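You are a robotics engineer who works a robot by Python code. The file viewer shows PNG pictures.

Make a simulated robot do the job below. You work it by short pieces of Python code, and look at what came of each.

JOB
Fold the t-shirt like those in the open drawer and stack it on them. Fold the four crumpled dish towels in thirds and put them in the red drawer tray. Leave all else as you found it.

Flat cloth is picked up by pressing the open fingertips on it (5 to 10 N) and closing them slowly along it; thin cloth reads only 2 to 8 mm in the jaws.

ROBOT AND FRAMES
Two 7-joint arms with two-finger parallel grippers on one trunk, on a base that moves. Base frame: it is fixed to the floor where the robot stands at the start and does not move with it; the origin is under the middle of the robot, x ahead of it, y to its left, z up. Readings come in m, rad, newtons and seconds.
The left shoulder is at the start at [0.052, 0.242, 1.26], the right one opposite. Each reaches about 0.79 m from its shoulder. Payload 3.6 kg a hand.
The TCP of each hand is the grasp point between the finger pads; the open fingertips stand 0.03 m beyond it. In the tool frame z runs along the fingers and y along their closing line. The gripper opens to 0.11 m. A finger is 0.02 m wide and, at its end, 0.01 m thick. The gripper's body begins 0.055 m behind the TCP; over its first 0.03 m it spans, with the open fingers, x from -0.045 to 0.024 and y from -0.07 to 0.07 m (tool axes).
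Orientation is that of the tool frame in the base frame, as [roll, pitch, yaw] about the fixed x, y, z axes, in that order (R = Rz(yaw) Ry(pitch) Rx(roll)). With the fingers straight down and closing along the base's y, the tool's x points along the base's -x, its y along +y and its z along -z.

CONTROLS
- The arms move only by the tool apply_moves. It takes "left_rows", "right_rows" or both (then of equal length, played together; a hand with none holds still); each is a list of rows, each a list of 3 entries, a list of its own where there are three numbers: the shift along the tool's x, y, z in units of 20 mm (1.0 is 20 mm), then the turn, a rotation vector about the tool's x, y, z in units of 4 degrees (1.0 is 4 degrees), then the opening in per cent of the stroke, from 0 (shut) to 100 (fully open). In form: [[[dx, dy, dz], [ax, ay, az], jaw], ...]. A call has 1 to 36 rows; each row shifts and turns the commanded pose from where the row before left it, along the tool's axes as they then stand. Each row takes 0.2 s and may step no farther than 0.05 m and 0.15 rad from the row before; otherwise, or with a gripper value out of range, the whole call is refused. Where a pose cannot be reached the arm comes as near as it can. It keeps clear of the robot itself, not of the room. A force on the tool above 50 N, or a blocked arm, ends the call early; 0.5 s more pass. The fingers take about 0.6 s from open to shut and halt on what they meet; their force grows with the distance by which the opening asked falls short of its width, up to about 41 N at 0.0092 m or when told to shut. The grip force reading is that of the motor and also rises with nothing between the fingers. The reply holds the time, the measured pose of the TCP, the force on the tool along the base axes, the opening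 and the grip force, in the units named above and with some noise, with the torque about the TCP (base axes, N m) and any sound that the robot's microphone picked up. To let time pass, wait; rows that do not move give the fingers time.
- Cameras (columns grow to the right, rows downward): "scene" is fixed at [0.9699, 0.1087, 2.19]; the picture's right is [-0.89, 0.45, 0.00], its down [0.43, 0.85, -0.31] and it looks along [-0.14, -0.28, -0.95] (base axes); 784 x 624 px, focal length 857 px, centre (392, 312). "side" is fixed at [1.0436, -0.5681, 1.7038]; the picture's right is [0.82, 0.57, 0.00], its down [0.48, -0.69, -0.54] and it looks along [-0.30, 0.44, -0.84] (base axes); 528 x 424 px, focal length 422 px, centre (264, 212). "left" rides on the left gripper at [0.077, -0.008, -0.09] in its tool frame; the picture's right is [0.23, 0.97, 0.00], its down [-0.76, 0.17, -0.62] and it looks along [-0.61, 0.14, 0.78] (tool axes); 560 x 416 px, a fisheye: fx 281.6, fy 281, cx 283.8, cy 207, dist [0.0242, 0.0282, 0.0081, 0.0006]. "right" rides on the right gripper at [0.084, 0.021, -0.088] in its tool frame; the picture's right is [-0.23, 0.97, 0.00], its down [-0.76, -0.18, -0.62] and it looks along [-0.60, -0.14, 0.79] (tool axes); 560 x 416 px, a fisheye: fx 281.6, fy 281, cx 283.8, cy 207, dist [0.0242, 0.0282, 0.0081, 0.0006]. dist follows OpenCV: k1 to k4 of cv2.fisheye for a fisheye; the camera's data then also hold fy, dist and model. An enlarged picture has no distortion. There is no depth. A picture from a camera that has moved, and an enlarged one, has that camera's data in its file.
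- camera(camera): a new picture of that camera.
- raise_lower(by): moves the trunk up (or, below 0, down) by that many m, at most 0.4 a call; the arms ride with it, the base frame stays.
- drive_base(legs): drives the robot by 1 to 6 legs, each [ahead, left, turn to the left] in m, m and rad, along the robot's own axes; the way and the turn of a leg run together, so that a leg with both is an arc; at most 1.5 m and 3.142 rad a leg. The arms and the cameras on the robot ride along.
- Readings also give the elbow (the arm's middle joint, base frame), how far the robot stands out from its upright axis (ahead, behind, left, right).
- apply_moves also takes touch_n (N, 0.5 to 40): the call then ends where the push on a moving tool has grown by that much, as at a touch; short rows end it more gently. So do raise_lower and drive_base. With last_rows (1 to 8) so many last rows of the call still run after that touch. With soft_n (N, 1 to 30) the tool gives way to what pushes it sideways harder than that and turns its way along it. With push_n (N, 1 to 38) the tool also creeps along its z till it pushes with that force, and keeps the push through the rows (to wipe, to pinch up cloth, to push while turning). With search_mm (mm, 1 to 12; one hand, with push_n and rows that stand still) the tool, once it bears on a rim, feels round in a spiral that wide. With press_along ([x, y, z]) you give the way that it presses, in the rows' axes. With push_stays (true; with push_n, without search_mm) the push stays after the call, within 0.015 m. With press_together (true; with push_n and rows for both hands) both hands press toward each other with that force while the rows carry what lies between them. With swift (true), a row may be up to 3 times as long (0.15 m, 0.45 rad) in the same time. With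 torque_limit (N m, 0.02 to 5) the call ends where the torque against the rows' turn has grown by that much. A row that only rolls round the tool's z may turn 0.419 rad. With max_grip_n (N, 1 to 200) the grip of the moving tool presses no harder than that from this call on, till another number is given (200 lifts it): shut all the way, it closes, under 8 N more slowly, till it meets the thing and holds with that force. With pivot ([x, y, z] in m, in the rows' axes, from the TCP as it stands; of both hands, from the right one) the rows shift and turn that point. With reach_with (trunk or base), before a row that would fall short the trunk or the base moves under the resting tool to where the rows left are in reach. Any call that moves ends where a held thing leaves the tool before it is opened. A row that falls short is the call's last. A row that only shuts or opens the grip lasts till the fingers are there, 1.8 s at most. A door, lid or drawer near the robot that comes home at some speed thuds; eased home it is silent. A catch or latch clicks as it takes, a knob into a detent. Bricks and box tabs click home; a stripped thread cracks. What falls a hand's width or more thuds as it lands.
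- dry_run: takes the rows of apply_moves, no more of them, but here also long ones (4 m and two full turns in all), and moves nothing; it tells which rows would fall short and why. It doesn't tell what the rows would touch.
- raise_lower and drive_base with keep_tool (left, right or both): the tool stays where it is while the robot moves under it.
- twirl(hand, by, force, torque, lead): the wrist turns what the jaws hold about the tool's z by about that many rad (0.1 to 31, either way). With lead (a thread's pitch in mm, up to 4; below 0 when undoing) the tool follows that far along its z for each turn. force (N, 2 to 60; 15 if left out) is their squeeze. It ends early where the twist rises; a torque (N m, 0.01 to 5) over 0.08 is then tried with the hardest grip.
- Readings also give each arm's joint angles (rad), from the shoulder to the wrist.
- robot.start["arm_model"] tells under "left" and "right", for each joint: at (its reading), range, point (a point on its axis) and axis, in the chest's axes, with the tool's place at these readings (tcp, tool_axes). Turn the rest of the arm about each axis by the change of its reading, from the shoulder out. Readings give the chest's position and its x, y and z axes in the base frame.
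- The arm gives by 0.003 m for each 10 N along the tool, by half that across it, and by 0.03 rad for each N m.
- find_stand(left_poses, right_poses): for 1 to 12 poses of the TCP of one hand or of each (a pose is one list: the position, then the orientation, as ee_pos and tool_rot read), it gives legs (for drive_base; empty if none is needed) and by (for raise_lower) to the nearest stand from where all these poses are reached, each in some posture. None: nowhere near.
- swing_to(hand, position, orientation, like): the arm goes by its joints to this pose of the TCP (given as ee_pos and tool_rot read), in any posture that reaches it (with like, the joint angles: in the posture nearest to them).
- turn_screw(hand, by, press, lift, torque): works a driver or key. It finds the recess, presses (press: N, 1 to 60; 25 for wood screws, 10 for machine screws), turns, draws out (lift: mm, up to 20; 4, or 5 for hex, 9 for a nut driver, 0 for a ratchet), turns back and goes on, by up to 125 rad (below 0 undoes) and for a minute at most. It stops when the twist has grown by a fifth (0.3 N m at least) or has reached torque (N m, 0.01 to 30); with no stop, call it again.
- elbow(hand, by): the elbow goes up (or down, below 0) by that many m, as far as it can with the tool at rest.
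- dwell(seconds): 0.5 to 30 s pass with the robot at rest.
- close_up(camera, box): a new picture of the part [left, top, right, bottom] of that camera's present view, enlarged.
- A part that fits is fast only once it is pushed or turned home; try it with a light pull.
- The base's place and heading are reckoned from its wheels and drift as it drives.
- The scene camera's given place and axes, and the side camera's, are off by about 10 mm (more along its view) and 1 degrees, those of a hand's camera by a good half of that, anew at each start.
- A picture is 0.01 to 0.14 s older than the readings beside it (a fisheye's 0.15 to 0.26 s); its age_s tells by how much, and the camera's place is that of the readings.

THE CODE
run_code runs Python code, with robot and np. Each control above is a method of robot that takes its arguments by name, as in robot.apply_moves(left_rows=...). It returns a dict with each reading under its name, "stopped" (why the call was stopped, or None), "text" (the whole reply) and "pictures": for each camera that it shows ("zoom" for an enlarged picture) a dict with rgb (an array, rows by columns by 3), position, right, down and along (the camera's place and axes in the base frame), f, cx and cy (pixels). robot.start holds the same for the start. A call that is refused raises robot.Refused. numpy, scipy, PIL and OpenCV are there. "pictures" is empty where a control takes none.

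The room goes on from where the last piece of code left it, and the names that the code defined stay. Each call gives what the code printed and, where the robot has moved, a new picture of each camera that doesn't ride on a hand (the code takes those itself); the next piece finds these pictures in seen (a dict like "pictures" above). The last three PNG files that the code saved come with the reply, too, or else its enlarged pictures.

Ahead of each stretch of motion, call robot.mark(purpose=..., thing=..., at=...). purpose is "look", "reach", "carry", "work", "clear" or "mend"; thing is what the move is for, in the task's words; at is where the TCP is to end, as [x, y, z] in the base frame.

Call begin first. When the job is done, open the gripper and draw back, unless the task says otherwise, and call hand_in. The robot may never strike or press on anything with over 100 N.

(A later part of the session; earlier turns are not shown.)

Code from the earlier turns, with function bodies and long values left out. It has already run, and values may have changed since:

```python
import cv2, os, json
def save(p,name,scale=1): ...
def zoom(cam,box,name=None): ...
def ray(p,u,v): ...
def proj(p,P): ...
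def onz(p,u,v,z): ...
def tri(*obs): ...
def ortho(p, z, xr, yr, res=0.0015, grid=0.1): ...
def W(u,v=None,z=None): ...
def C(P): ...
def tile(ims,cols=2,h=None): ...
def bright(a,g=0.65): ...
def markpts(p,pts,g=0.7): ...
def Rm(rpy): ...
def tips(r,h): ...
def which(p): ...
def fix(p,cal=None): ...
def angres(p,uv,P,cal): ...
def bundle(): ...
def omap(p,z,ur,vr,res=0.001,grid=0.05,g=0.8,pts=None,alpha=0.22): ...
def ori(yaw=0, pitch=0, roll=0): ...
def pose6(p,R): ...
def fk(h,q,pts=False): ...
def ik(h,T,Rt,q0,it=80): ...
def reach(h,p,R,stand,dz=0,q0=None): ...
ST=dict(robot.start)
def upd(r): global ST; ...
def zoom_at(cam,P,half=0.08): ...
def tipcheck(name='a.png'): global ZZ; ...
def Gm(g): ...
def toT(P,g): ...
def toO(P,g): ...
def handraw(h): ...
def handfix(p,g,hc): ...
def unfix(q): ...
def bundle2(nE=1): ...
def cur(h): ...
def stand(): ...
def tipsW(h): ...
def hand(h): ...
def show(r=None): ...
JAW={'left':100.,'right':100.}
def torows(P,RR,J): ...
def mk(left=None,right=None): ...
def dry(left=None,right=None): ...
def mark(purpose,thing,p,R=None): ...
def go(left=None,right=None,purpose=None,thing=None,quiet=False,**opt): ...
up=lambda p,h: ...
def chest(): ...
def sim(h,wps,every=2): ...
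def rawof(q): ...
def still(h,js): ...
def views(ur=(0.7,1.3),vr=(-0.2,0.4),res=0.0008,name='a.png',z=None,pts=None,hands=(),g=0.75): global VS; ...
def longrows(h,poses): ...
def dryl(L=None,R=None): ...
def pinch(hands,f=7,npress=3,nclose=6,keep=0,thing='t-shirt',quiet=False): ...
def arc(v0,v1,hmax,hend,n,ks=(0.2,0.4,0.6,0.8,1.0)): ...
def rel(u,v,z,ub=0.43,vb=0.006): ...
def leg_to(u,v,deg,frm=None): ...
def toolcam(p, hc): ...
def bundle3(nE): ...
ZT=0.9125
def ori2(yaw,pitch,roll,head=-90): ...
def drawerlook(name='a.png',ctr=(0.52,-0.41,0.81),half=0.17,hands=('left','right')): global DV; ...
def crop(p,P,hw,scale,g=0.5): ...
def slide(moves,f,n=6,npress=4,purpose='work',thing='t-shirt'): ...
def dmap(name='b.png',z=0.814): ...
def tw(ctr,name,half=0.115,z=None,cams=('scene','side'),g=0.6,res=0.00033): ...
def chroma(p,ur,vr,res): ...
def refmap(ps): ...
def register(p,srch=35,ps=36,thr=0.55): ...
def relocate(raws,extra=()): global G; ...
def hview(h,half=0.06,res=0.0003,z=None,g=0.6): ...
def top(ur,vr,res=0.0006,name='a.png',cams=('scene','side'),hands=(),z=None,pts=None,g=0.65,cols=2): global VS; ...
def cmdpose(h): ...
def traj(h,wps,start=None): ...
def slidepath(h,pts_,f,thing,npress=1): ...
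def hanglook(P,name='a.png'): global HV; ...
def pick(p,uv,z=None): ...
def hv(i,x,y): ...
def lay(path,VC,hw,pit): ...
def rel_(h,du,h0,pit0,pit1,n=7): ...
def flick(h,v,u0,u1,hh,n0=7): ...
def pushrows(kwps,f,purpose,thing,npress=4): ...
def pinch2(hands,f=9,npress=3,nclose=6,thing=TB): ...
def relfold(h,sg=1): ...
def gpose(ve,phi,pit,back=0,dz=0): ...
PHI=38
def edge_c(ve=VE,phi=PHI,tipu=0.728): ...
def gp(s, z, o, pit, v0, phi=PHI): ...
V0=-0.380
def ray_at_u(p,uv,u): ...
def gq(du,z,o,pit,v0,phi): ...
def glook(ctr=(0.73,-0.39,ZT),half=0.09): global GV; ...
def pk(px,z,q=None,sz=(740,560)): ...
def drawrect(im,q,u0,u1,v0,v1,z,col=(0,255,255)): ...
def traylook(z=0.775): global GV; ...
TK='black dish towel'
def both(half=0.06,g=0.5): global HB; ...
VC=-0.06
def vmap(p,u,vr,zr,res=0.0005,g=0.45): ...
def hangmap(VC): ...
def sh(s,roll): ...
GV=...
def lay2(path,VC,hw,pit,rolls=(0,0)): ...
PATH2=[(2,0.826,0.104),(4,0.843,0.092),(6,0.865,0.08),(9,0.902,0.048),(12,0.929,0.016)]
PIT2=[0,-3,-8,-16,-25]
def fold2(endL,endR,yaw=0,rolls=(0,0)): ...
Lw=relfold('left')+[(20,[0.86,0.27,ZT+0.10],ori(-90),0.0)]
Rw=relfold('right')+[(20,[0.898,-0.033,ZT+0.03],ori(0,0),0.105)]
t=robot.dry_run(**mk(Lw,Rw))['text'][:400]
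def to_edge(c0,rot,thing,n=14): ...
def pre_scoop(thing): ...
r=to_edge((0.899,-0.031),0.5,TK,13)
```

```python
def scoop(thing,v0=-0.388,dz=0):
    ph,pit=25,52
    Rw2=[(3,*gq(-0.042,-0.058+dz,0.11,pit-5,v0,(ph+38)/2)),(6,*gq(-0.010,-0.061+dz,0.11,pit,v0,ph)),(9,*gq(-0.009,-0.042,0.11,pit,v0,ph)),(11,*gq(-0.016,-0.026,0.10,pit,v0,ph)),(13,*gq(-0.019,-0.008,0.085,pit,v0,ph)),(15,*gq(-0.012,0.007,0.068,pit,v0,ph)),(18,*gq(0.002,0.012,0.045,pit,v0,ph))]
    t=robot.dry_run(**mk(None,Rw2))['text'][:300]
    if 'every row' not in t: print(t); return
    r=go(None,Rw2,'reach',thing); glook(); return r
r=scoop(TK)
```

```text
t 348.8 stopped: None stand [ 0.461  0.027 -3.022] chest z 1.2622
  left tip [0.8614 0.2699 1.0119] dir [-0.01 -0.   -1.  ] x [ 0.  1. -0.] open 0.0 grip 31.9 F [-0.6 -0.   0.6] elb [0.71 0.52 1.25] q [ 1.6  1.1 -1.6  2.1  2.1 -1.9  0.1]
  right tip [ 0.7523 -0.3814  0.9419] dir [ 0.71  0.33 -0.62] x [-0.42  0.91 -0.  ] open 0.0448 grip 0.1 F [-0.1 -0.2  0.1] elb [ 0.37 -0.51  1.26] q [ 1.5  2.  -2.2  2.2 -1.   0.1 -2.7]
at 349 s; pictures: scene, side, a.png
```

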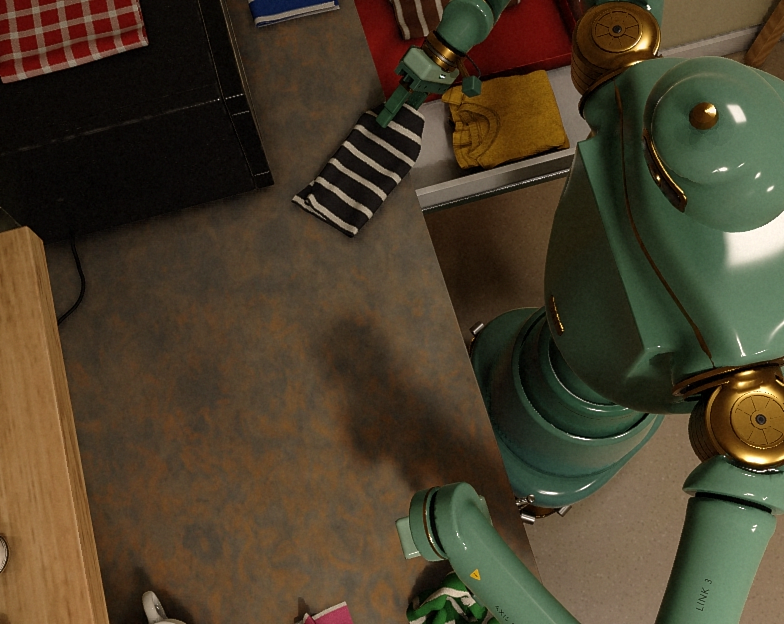

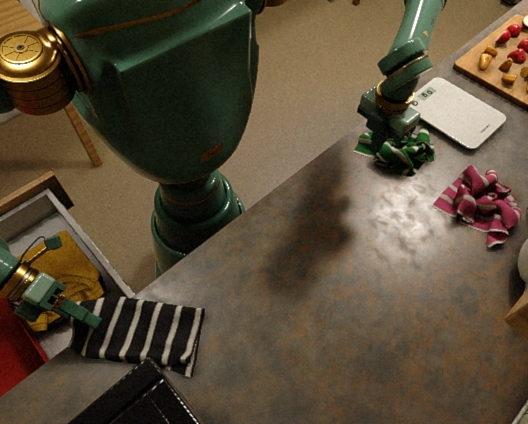

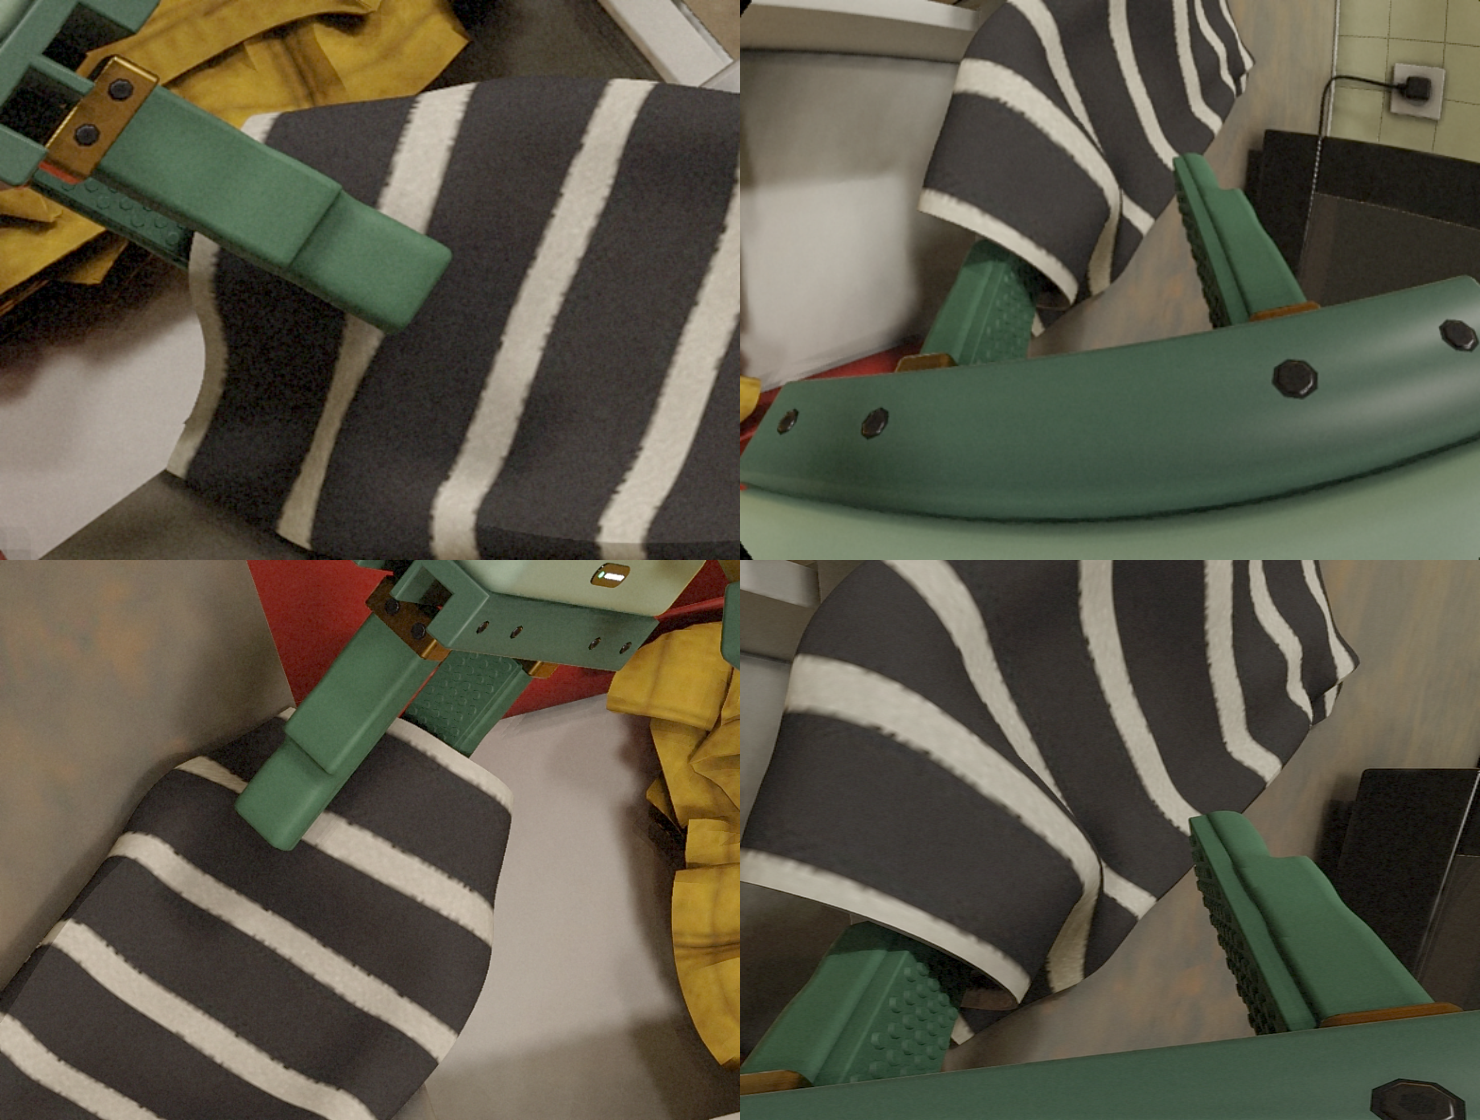

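```python
def shut_lift(thing):
    p,R=cur('right')
    go(None,[(4,p+[-0.001,0,-0.003],None,0.0),(5,None,None,0.0)],'work',thing,quiet=True)
    print(ST['right_opening'],ST['right_grip_force'])
    if ST['right_opening']>0.0015 and ST['right_grip_force']>15:
        go(None,[(6,[0.760,-0.383,ZT+0.085],ori2(-90,35,0,head=25),0)],'carry',thing)
    glook((0.76,-0.37,ZT+0.03),0.12)
shut_lift(TK)
```

```text
0.004 12.5
at 360 s; pictures: scene, side, a.png
```

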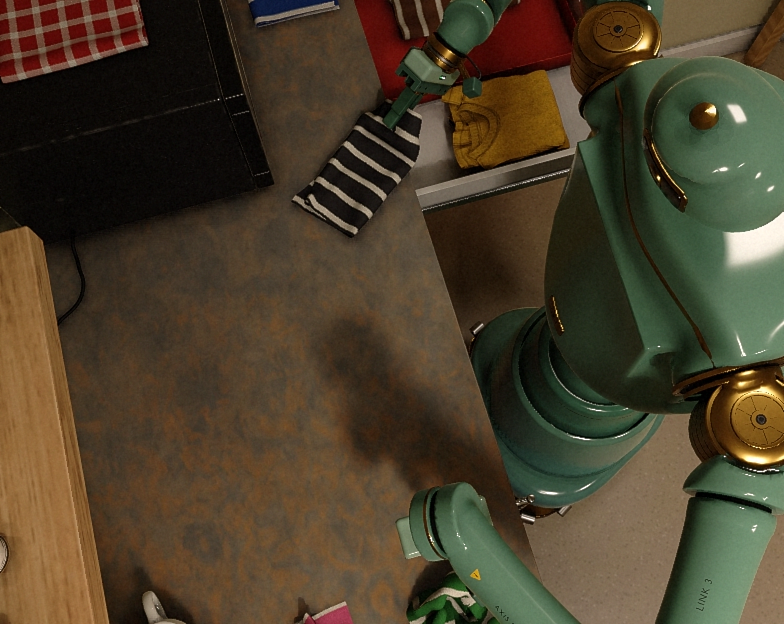

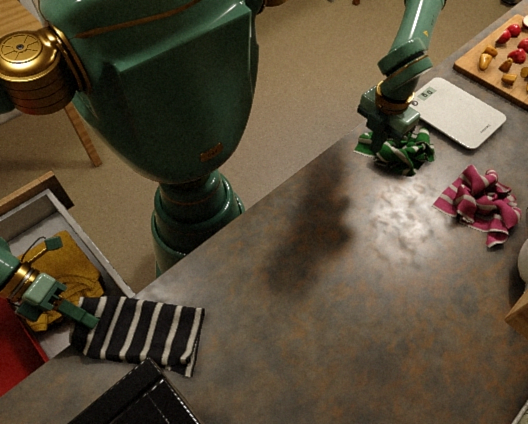

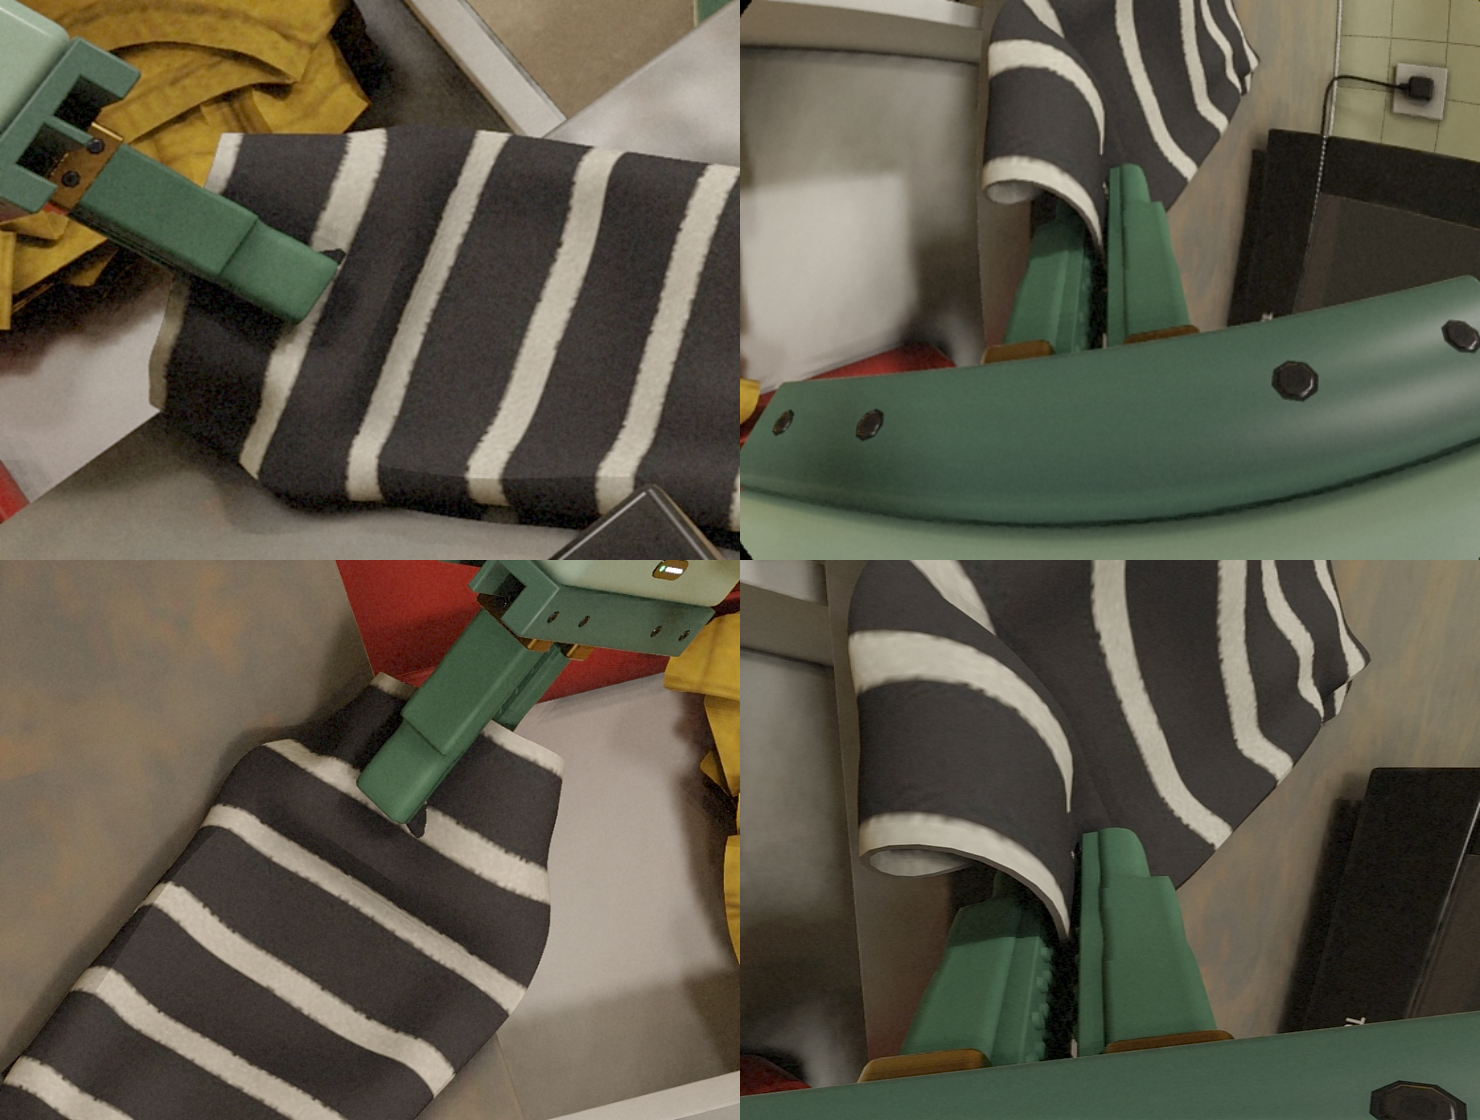

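```python
print(ST['time_s'],ST['text'][-300:])
p,R=cur('right'); mark('work',TK,p,R)
r=upd(robot.apply_moves(right_rows=[[[0,0,0.03],[0,0,0],2.0],[[0,0,-0.03],[0,0,0],0.0]])); JAW['right']=0.; show(r)
if ST['right_opening']>0.0015 and ST['right_grip_force']>15:
    go(None,[(6,[0.760,-0.383,ZT+0.085],ori2(-90,35,0,head=25),0)],'carry',TK)
glook((0.76,-0.37,ZT+0.03),0.12)
```

```text
359.7 f: [6.283, -0.524]
trunk travel left (down, up): [-0.375, 0.388]
robot x, y, heading: [0.4543, -0.0739, -0.282]
stands out: [0.45, 0.32, 0.57, 0.61]
chest position: [0.4825, -0.0847, 1.2623]
chest axes: [[0.9566, -0.2777, -0.0885], [0.2788, 0.9603, 0.0001], [0.0849, -0.0247, 0.9961]]
stops so far: 1
t 360.3 stopped: None stand [ 0.461  0.027 -3.022] chest z 1.2623
  left tip [0.8613 0.2699 1.0119] dir [-0.01 -0.   -1.  ] x [ 0.  1. -0.] open 0.0 grip 31.7 F [-0.4  0.1  0.7] elb [0.71 0.52 1.25] q [ 1.6  1.1 -1.6  2.1  2.1 -1.9  0.1]
  right tip [ 0.7516 -0.3809  0.9384] dir [ 0.71  0.33 -0.62] x [-0.42  0.91 -0.  ] open 0.0036 grip 40.8 F [-0.1 -0.1  0. ] elb [ 0.37 -0.51  1.26] q [ 1.5  2.  -2.2  2.2 -1.   0.1 -2.7]
t 362.1 stopped: None stand [ 0.461  0.027 -3.022] chest z 1.2622
  left tip [0.8612 0.2698 1.012 ] dir [-0.01  0.   -1.  ] x [0. 1. 0.] open 0.0 grip 32.1 F [-0.6 -0.1  0.6] elb [0.71 0.52 1.25] q [ 1.6  1.1 -1.6  2.1  2.1 -1.9  0.1]
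  right tip [ 0.7597 -0.3835  0.9984] dir [ 0.52  0.25 -0.82] x [-0.42  0.91  0.01] open 0.0036 grip 41.4 F [ 0.3 -0.2  0.1] elb [ 0.49 -0.49  1.42] q [ 0.1  2.2 -0.9  2.4 -0.6 -0.1 -2.5]
at 362 s; pictures: scene, side, a.png
```

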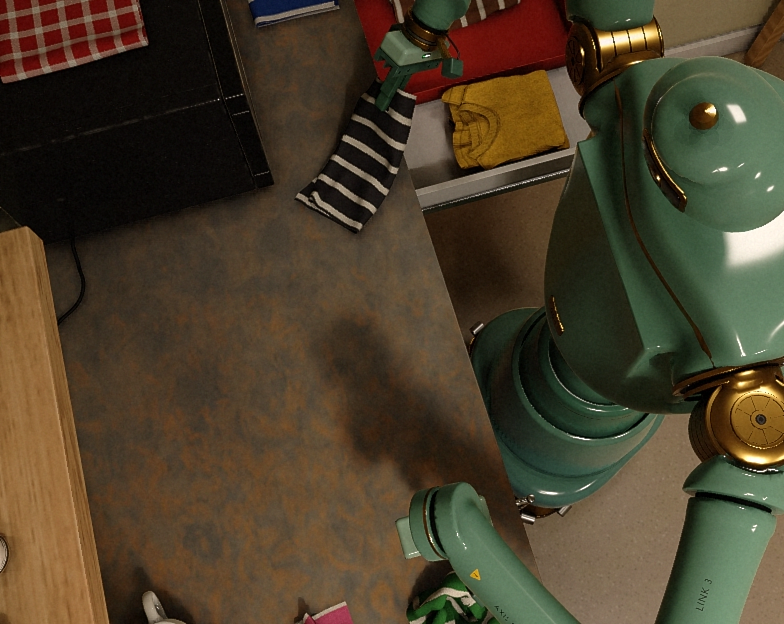

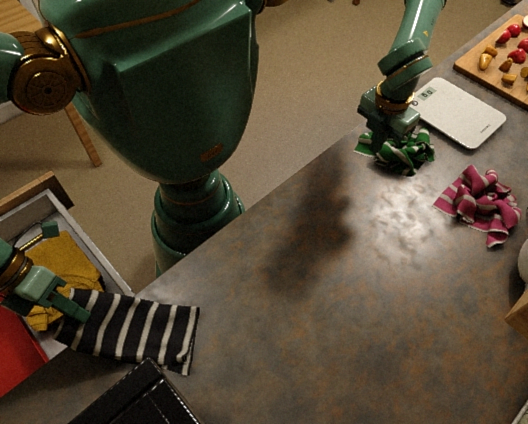

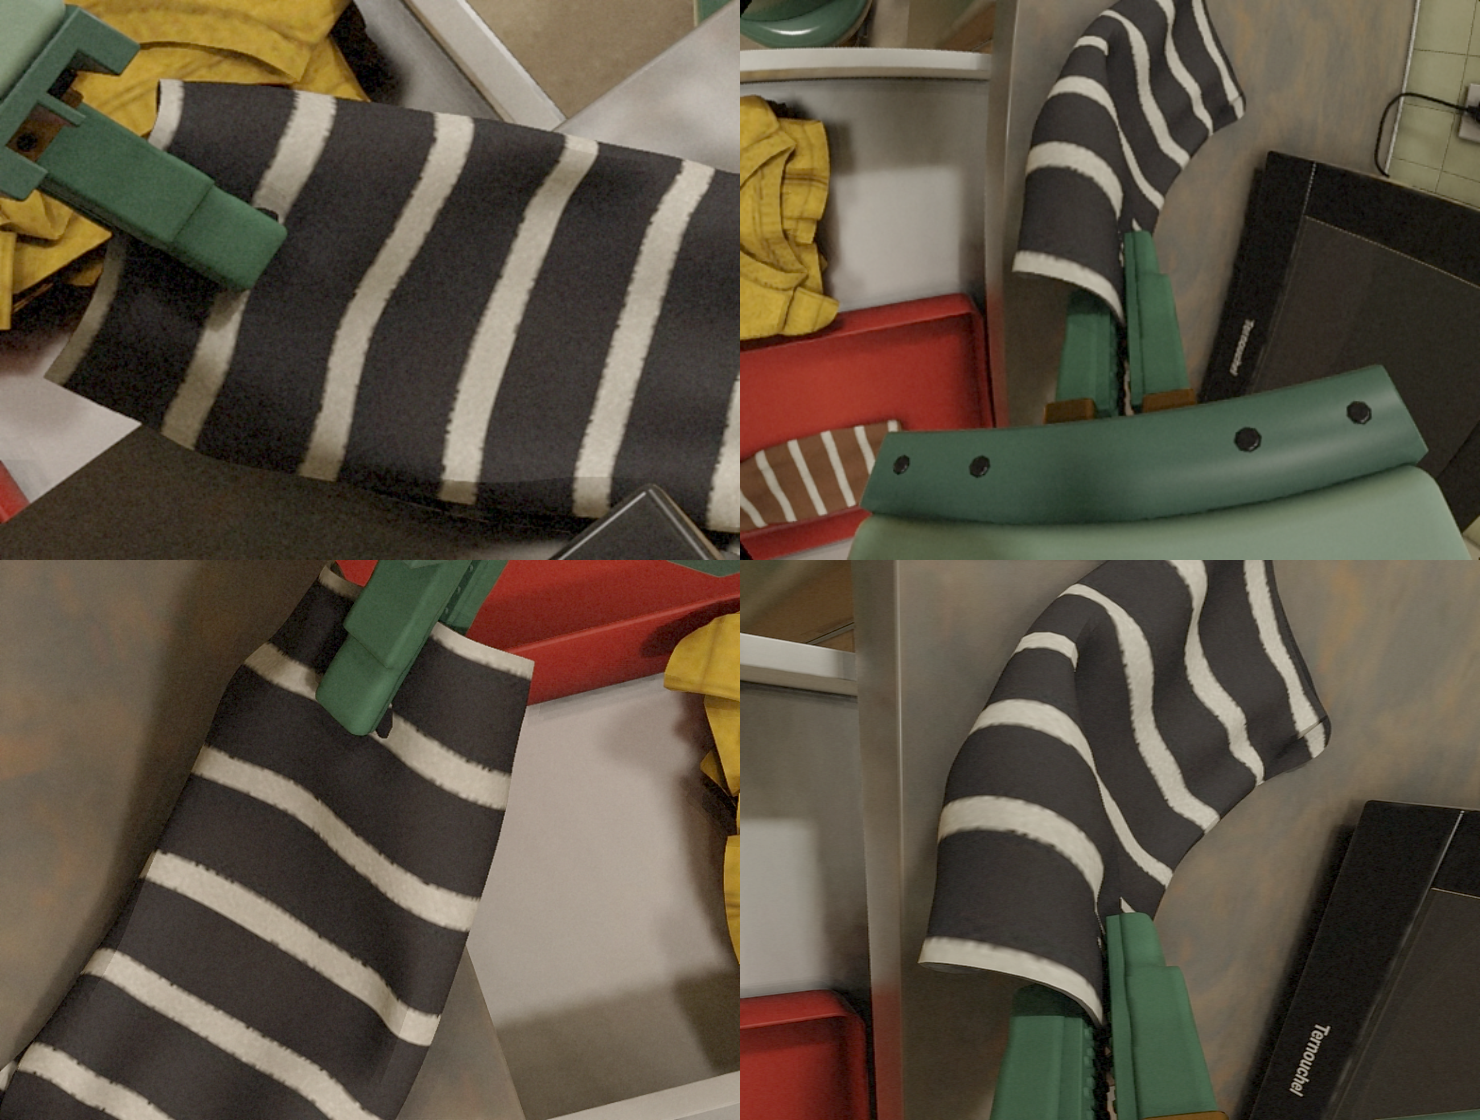

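```python
def carry_to(v,thing,lean=-9,u=0.685):
    if v>-0.63:
        Rw=[(4,[0.767,-0.392,ZT+0.17],ori2(-90,19,-2,head=22),0),(9,[0.755,-0.445,ZT+0.25],ori2(-90,4,-7,head=13),0),(14,[0.70,v+0.03,ZT+0.22],ori(-88,0,lean),0),(18,[u,v,1.06],ori(-90,0,lean),0)]
    else:
        Rw=[(4,[0.767,-0.392,ZT+0.17],ori2(-90,19,-2,head=22),0),(9,[0.76,-0.44,ZT+0.25],ori2(-90,4,-7,head=15),0),(15,[0.70,-0.61,ZT+0.23],ori(-87,0,lean),0),(20,[u,v,1.07],ori(-90,0,lean),0)]
    t=robot.dry_run(**mk(None,Rw))['text'][:300]
    if 'every row' not in t: print(t); return
    return go(None,Rw,'carry',thing)
def hanglook2():
    global GV
    GV=[hand('right'),fix(zoom('scene',[335,0,535,160])),fix(zoom('side',[0,280,150,400]))]
    save(tile([cv2.resize(bright(q,0.55),(740,560)) for q in GV]),'a.png')
r=carry_to(-0.572,TK); hanglook2()
```

```text
t 366.1 stopped: None stand [ 0.461  0.027 -3.022] chest z 1.2618
  left tip [0.8611 0.2701 1.0122] dir [-0. -0. -1.] x [-0.  1. -0.] open 0.0 grip 31.8 F [-0.5 -0.1  0.7] elb [0.71 0.52 1.25] q [ 1.6  1.1 -1.6  2.1  2.1 -1.9  0.1]
  right tip [ 0.6843 -0.5713  1.0604] dir [ 0.   -0.16 -0.99] x [ 0.    0.99 -0.16] open 0.0036 grip 40.5 F [-0.4  0.3 -0.5] elb [ 0.44 -0.48  1.43] q [ 0.4  2.2 -0.9  2.  -1.6  1.1 -1.9]
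at 367 s; pictures: scene, side, a.png
```

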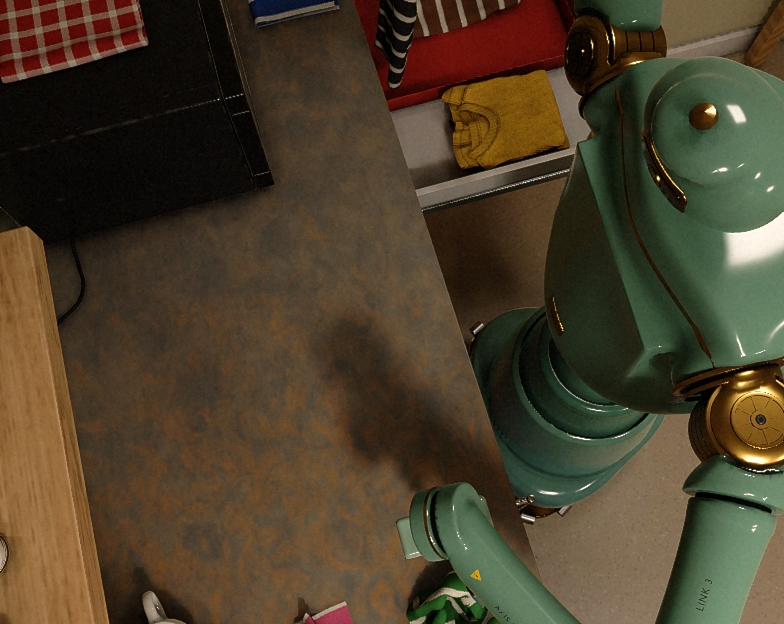

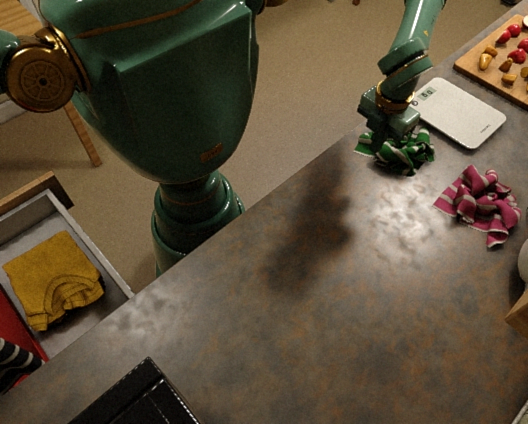

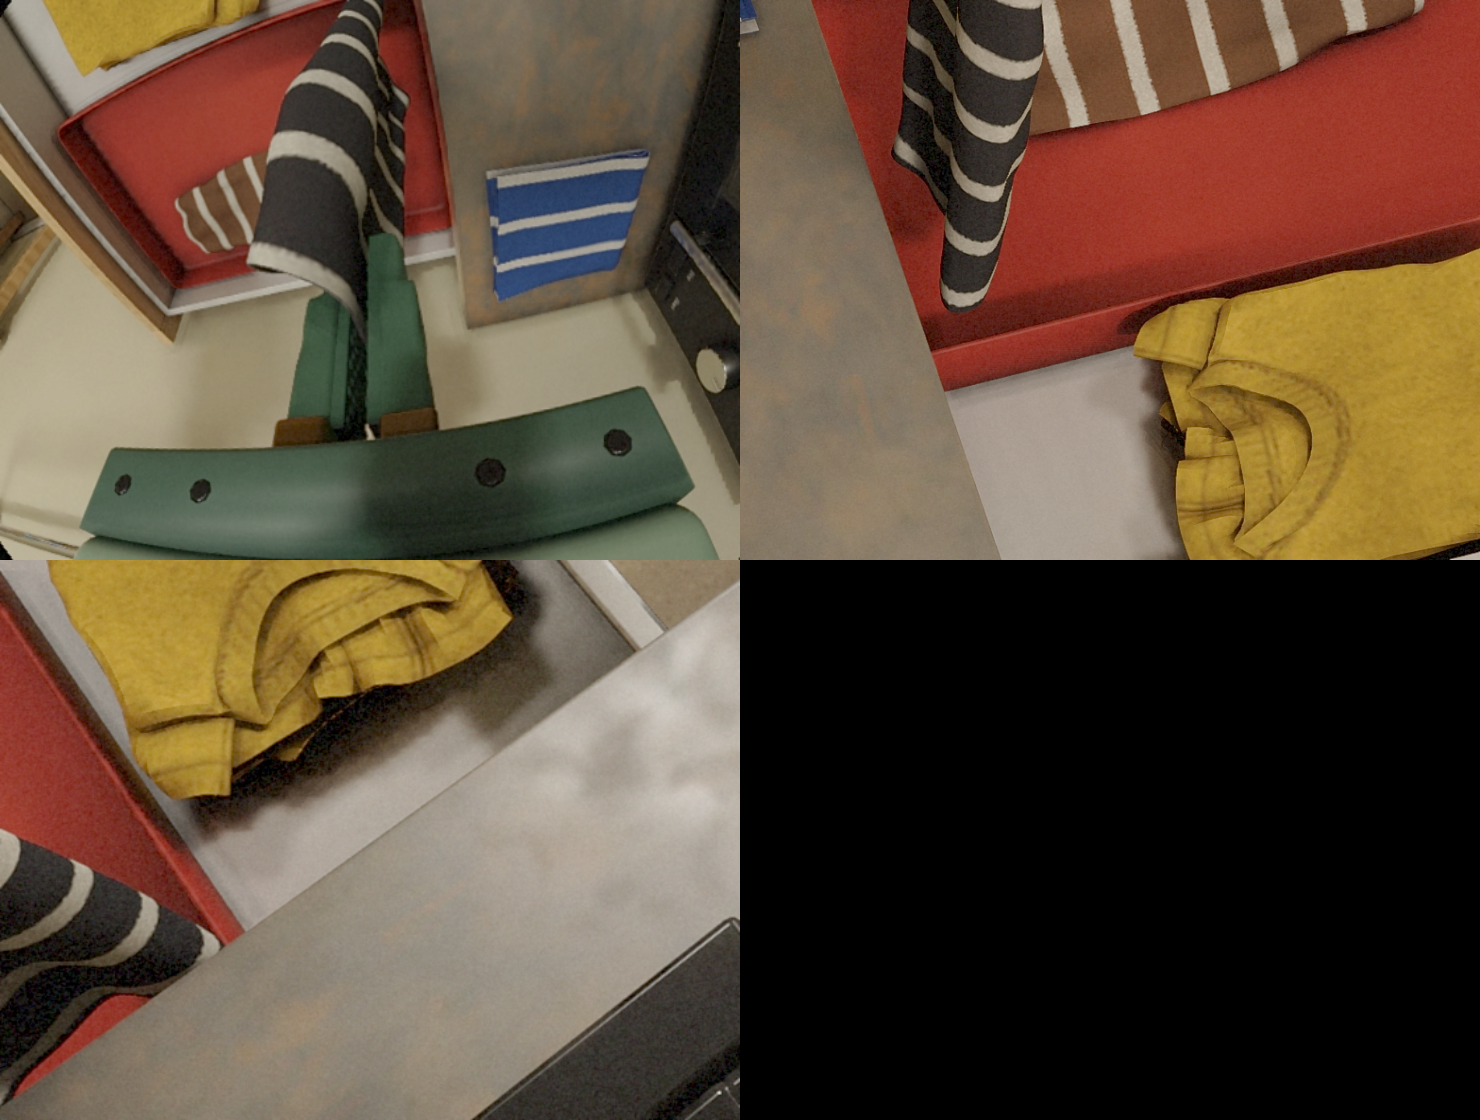

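```python
def tv(i,x,y):
    p=GV[i];H,Wd=p['rgb'].shape[:2]; return (p,(x-740*(i%2))*Wd/740.,(y-560*(i//2))*H/560.)
X,e=tri(tv(1,955,311),tv(2,220,945)); print('low L',C(X),e)
X,e=tri(tv(1,893,155),tv(0,408,100)); print('low R',C(X),e)
for nm,px in(('rim',(935,352)),('rim',(1130,302)),('rim',(1460,225))):
    print(nm,C(onz(*tv(1,*px),0.81)))
for px in((58,130),(150,72),(300,8)): print('rim hand',C(onz(*tv(0,*px),0.81)))
for px in((85,133),(160,88),(290,35)): print('foot hand',C(onz(*tv(0,*px),0.765)))
for px in((1045,134),(1150,112),(1290,70),(1425,8)): print('brown edge',C(onz(*tv(1,*px),0.773)))
```

```text
low L [ 0.7111 -0.5008  0.8569] [0.0033, 0.0033]
low R [ 0.7193 -0.5926  0.8626] [0.0004, 0.0004]
rim [ 0.7227 -0.5053  0.81  ]
rim [ 0.62  -0.507  0.81 ]
rim [ 0.4456 -0.5053  0.81  ]
rim hand [ 0.3452 -0.5107  0.81  ]
rim hand [ 0.4913 -0.5056  0.81  ]
rim hand [ 0.6494 -0.504   0.81  ]
foot hand [ 0.3353 -0.5363  0.765 ]
foot hand [ 0.4654 -0.5306  0.765 ]
foot hand [ 0.6241 -0.5304  0.765 ]
brown edge [ 0.625  -0.6436  0.773 ]
brown edge [ 0.5676 -0.6417  0.773 ]
brown edge [ 0.4884 -0.6472  0.773 ]
brown edge [ 0.4069 -0.666   0.773 ]
at 367 s; pictures: none, as the robot has not moved
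```

```python
Rw=[(3,[0.675,-0.598,1.0],ori(-90,0,-12),0),(6,[0.648,-0.602,0.956],None,0),(10,[0.595,-0.596,0.905],None,0),(14,[0.53,-0.588,0.845],ori(-90,2,-12),0),(18,[0.478,-0.584,0.798],ori(-90,4,-11),0)]
Rx=[(21,[0.455,-0.584,0.786],ori(-90,4,-10),0),(24,[0.445,-0.584,0.788],ori(-90,3,-10),0.032),(27,[0.418,-0.584,0.80],ori(-90,0,-10),0.036),(31,[0.425,-0.58,0.865],ori(-90,0,-9),0.036)]
t=robot.dry_run(**mk(None,Rw+Rx))['text'][:400]; print(t)
if 'every row' in t:
    go(None,Rw,'carry',TK); traylook()
```

```text
every row is in reach
t 371.2 stopped: None stand [ 0.461  0.027 -3.022] chest z 1.2622
  left tip [0.8609 0.2704 1.0119] dir [-0. -0. -1.] x [-0.  1. -0.] open 0.0 grip 31.3 F [-0.4  0.1  0.6] elb [0.71 0.52 1.25] q [ 1.6  1.1 -1.6  2.1  2.1 -1.9  0.1]
  right tip [ 0.4767 -0.5839  0.7981] dir [ 0.07 -0.19 -0.98] x [ 0.01  0.98 -0.19] open 0.0036 grip 41.5 F [-0.   0.1  0. ] elb [ 0.4  -0.51  1.3 ] q [ 1.   1.9 -2.3  1.9 -2.8  0.3 -0.8]
at 371 s; pictures: scene, side, b.png, a.png
```

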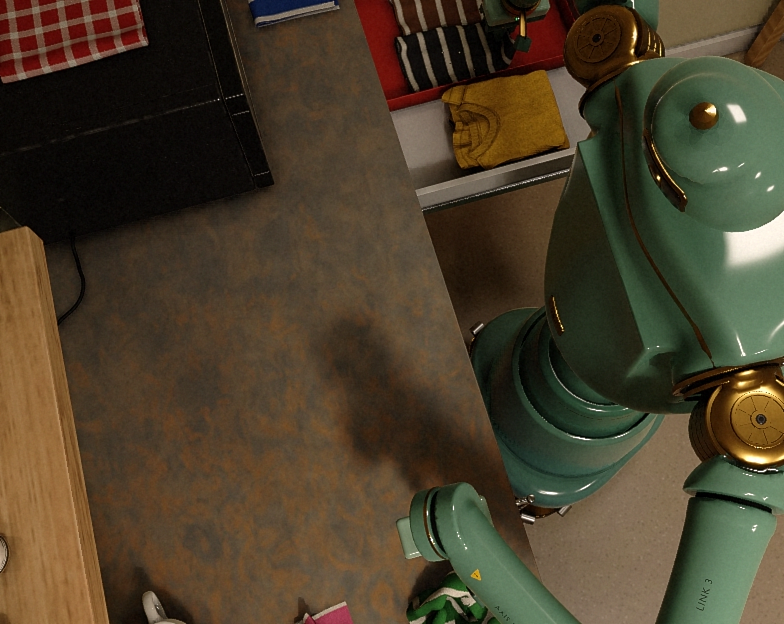

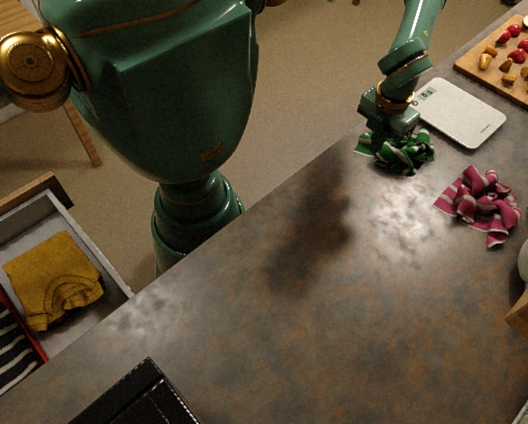

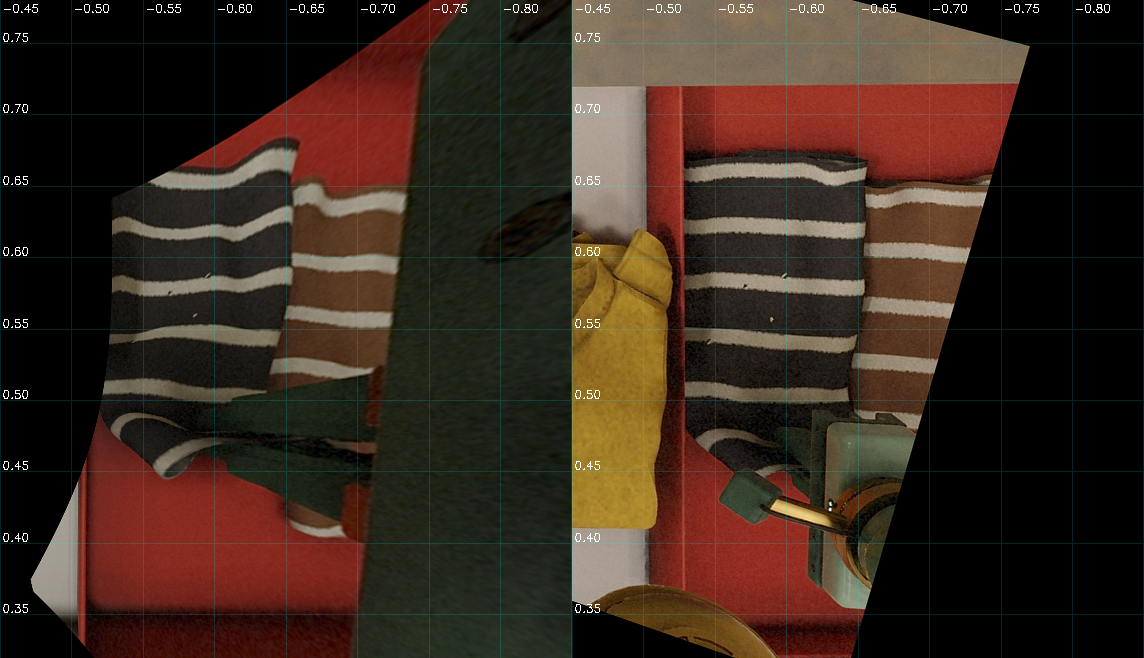

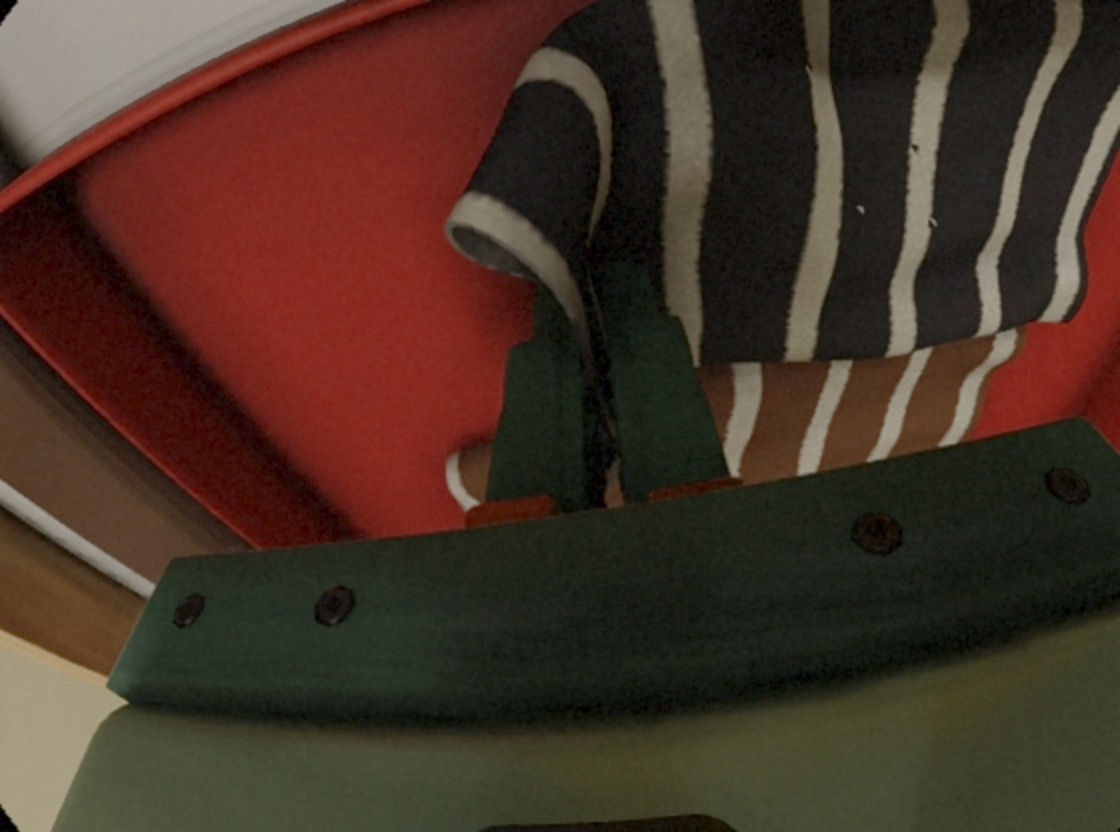

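```python
def put_end(u,v,z,thing,lean=-10):
    Rw=[(3,[u,v,z],ori(-90,4,lean),0),(6,[u-0.01,v,z+0.002],ori(-90,3,lean),0.032),(9,[u-0.04,v,z+0.013],ori(-90,0,lean),0.036),(13,[u-0.033,v+0.008,z+0.08],ori(-90,0,-9),0.036),(17,[0.52,v+0.03,0.98],ori(-90,0,-6),0.03)]
    t=robot.dry_run(**mk(None,Rw))['text'][:400]
    if 'every row' not in t: print(t); return
    go(None,Rw[:1],'carry',thing,quiet=True)
    go(None,[(k-3,*w) for k,*w in Rw[1:]],'clear',thing); traylook()
put_end(0.46,-0.588,0.786,TK)
```

```text
t 375.9 stopped: None stand [ 0.461  0.027 -3.022] chest z 1.2626
  left tip [0.8613 0.2708 1.0117] dir [-0.01 -0.   -1.  ] x [-0.  1. -0.] open 0.0 grip 31.5 F [-0.5 -0.   0.6] elb [0.71 0.52 1.25] q [ 1.6  1.1 -1.6  2.1  2.1 -1.9  0.1]
  right tip [ 0.5208 -0.5586  0.9799] dir [-0.   -0.1  -0.99] x [-0.    0.99 -0.1 ] open 0.0296 grip 0.0 F [-0.2  0.2 -0.1] elb [ 0.56 -0.44  1.47] q [-0.2  2.4 -1.4  2.2 -2.  -0.2 -0.9]
at 376 s; pictures: scene, side, b.png, a.png
```

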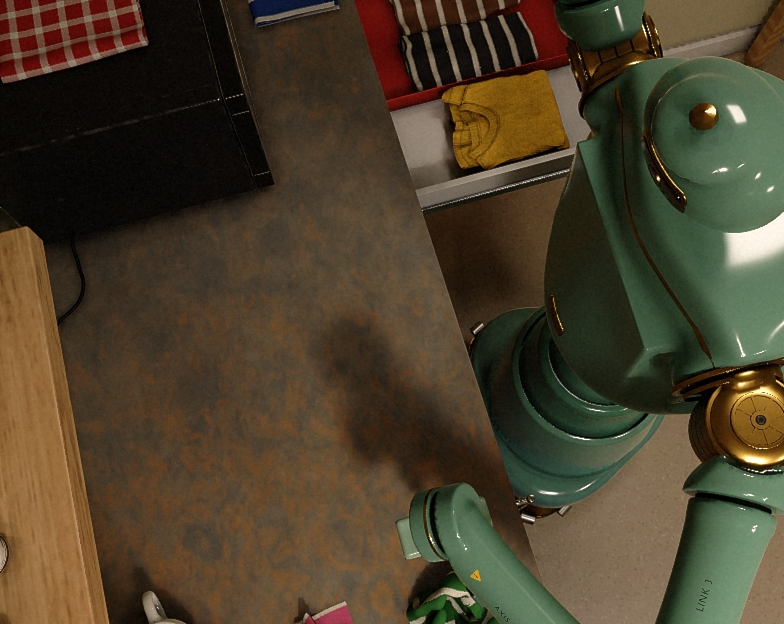

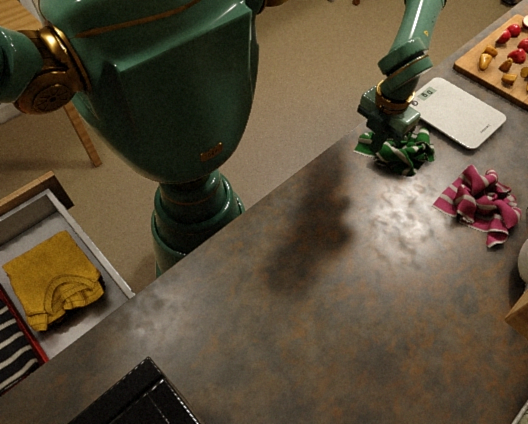

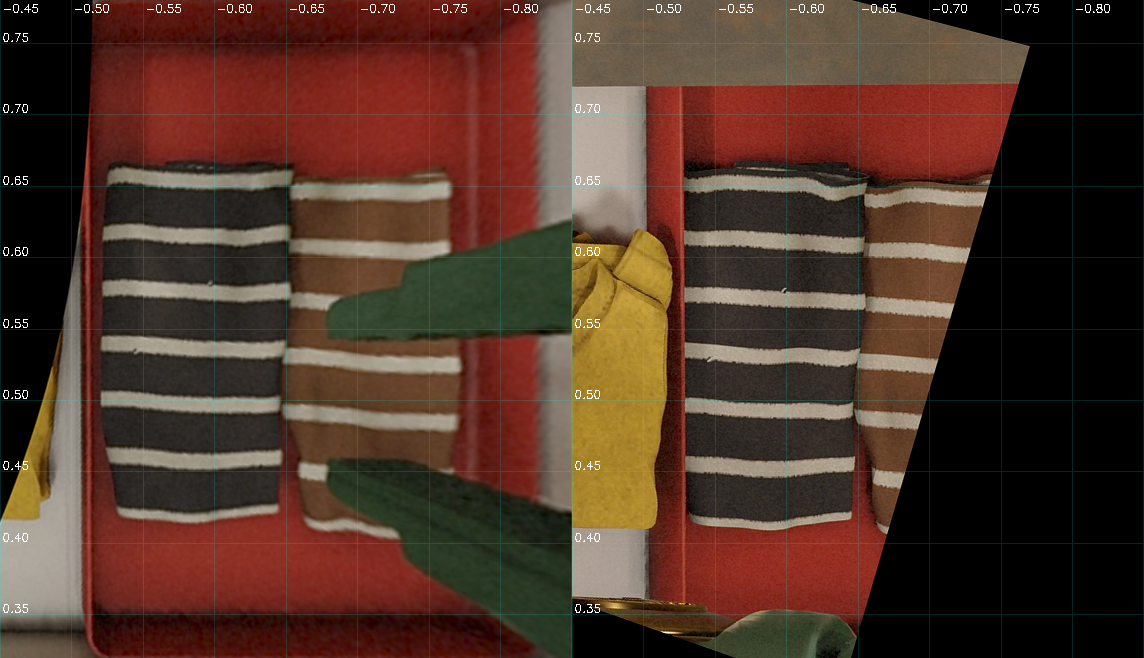

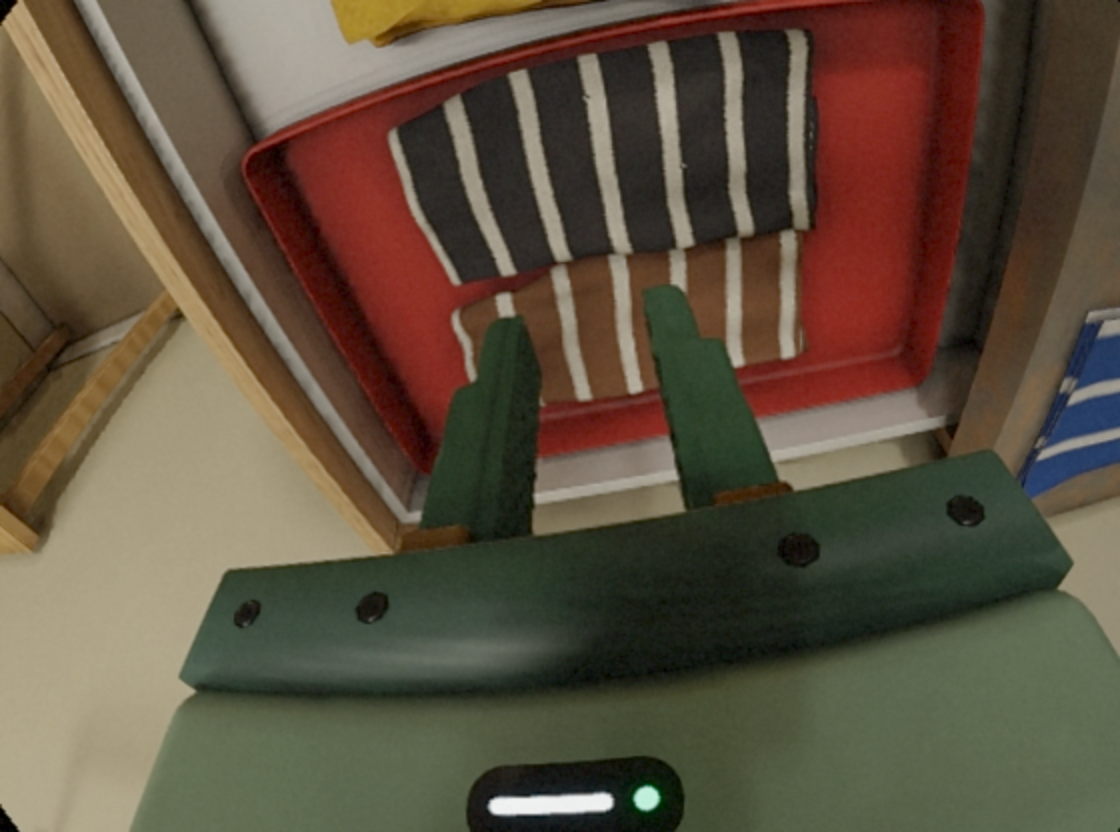

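```python
TG='green dish towel'; TP='pink dish towel'
top((0.73,0.99),(0.26,0.54),0.0004,g=0.55,hands=('left',),z=ZT+0.004)
top((0.97,1.22),(0.27,0.55),0.0004,g=0.6,name='b.png',cams=('side',),z=ZT+0.004)
```

```text
at 376 s; pictures: a.png, b.png
```

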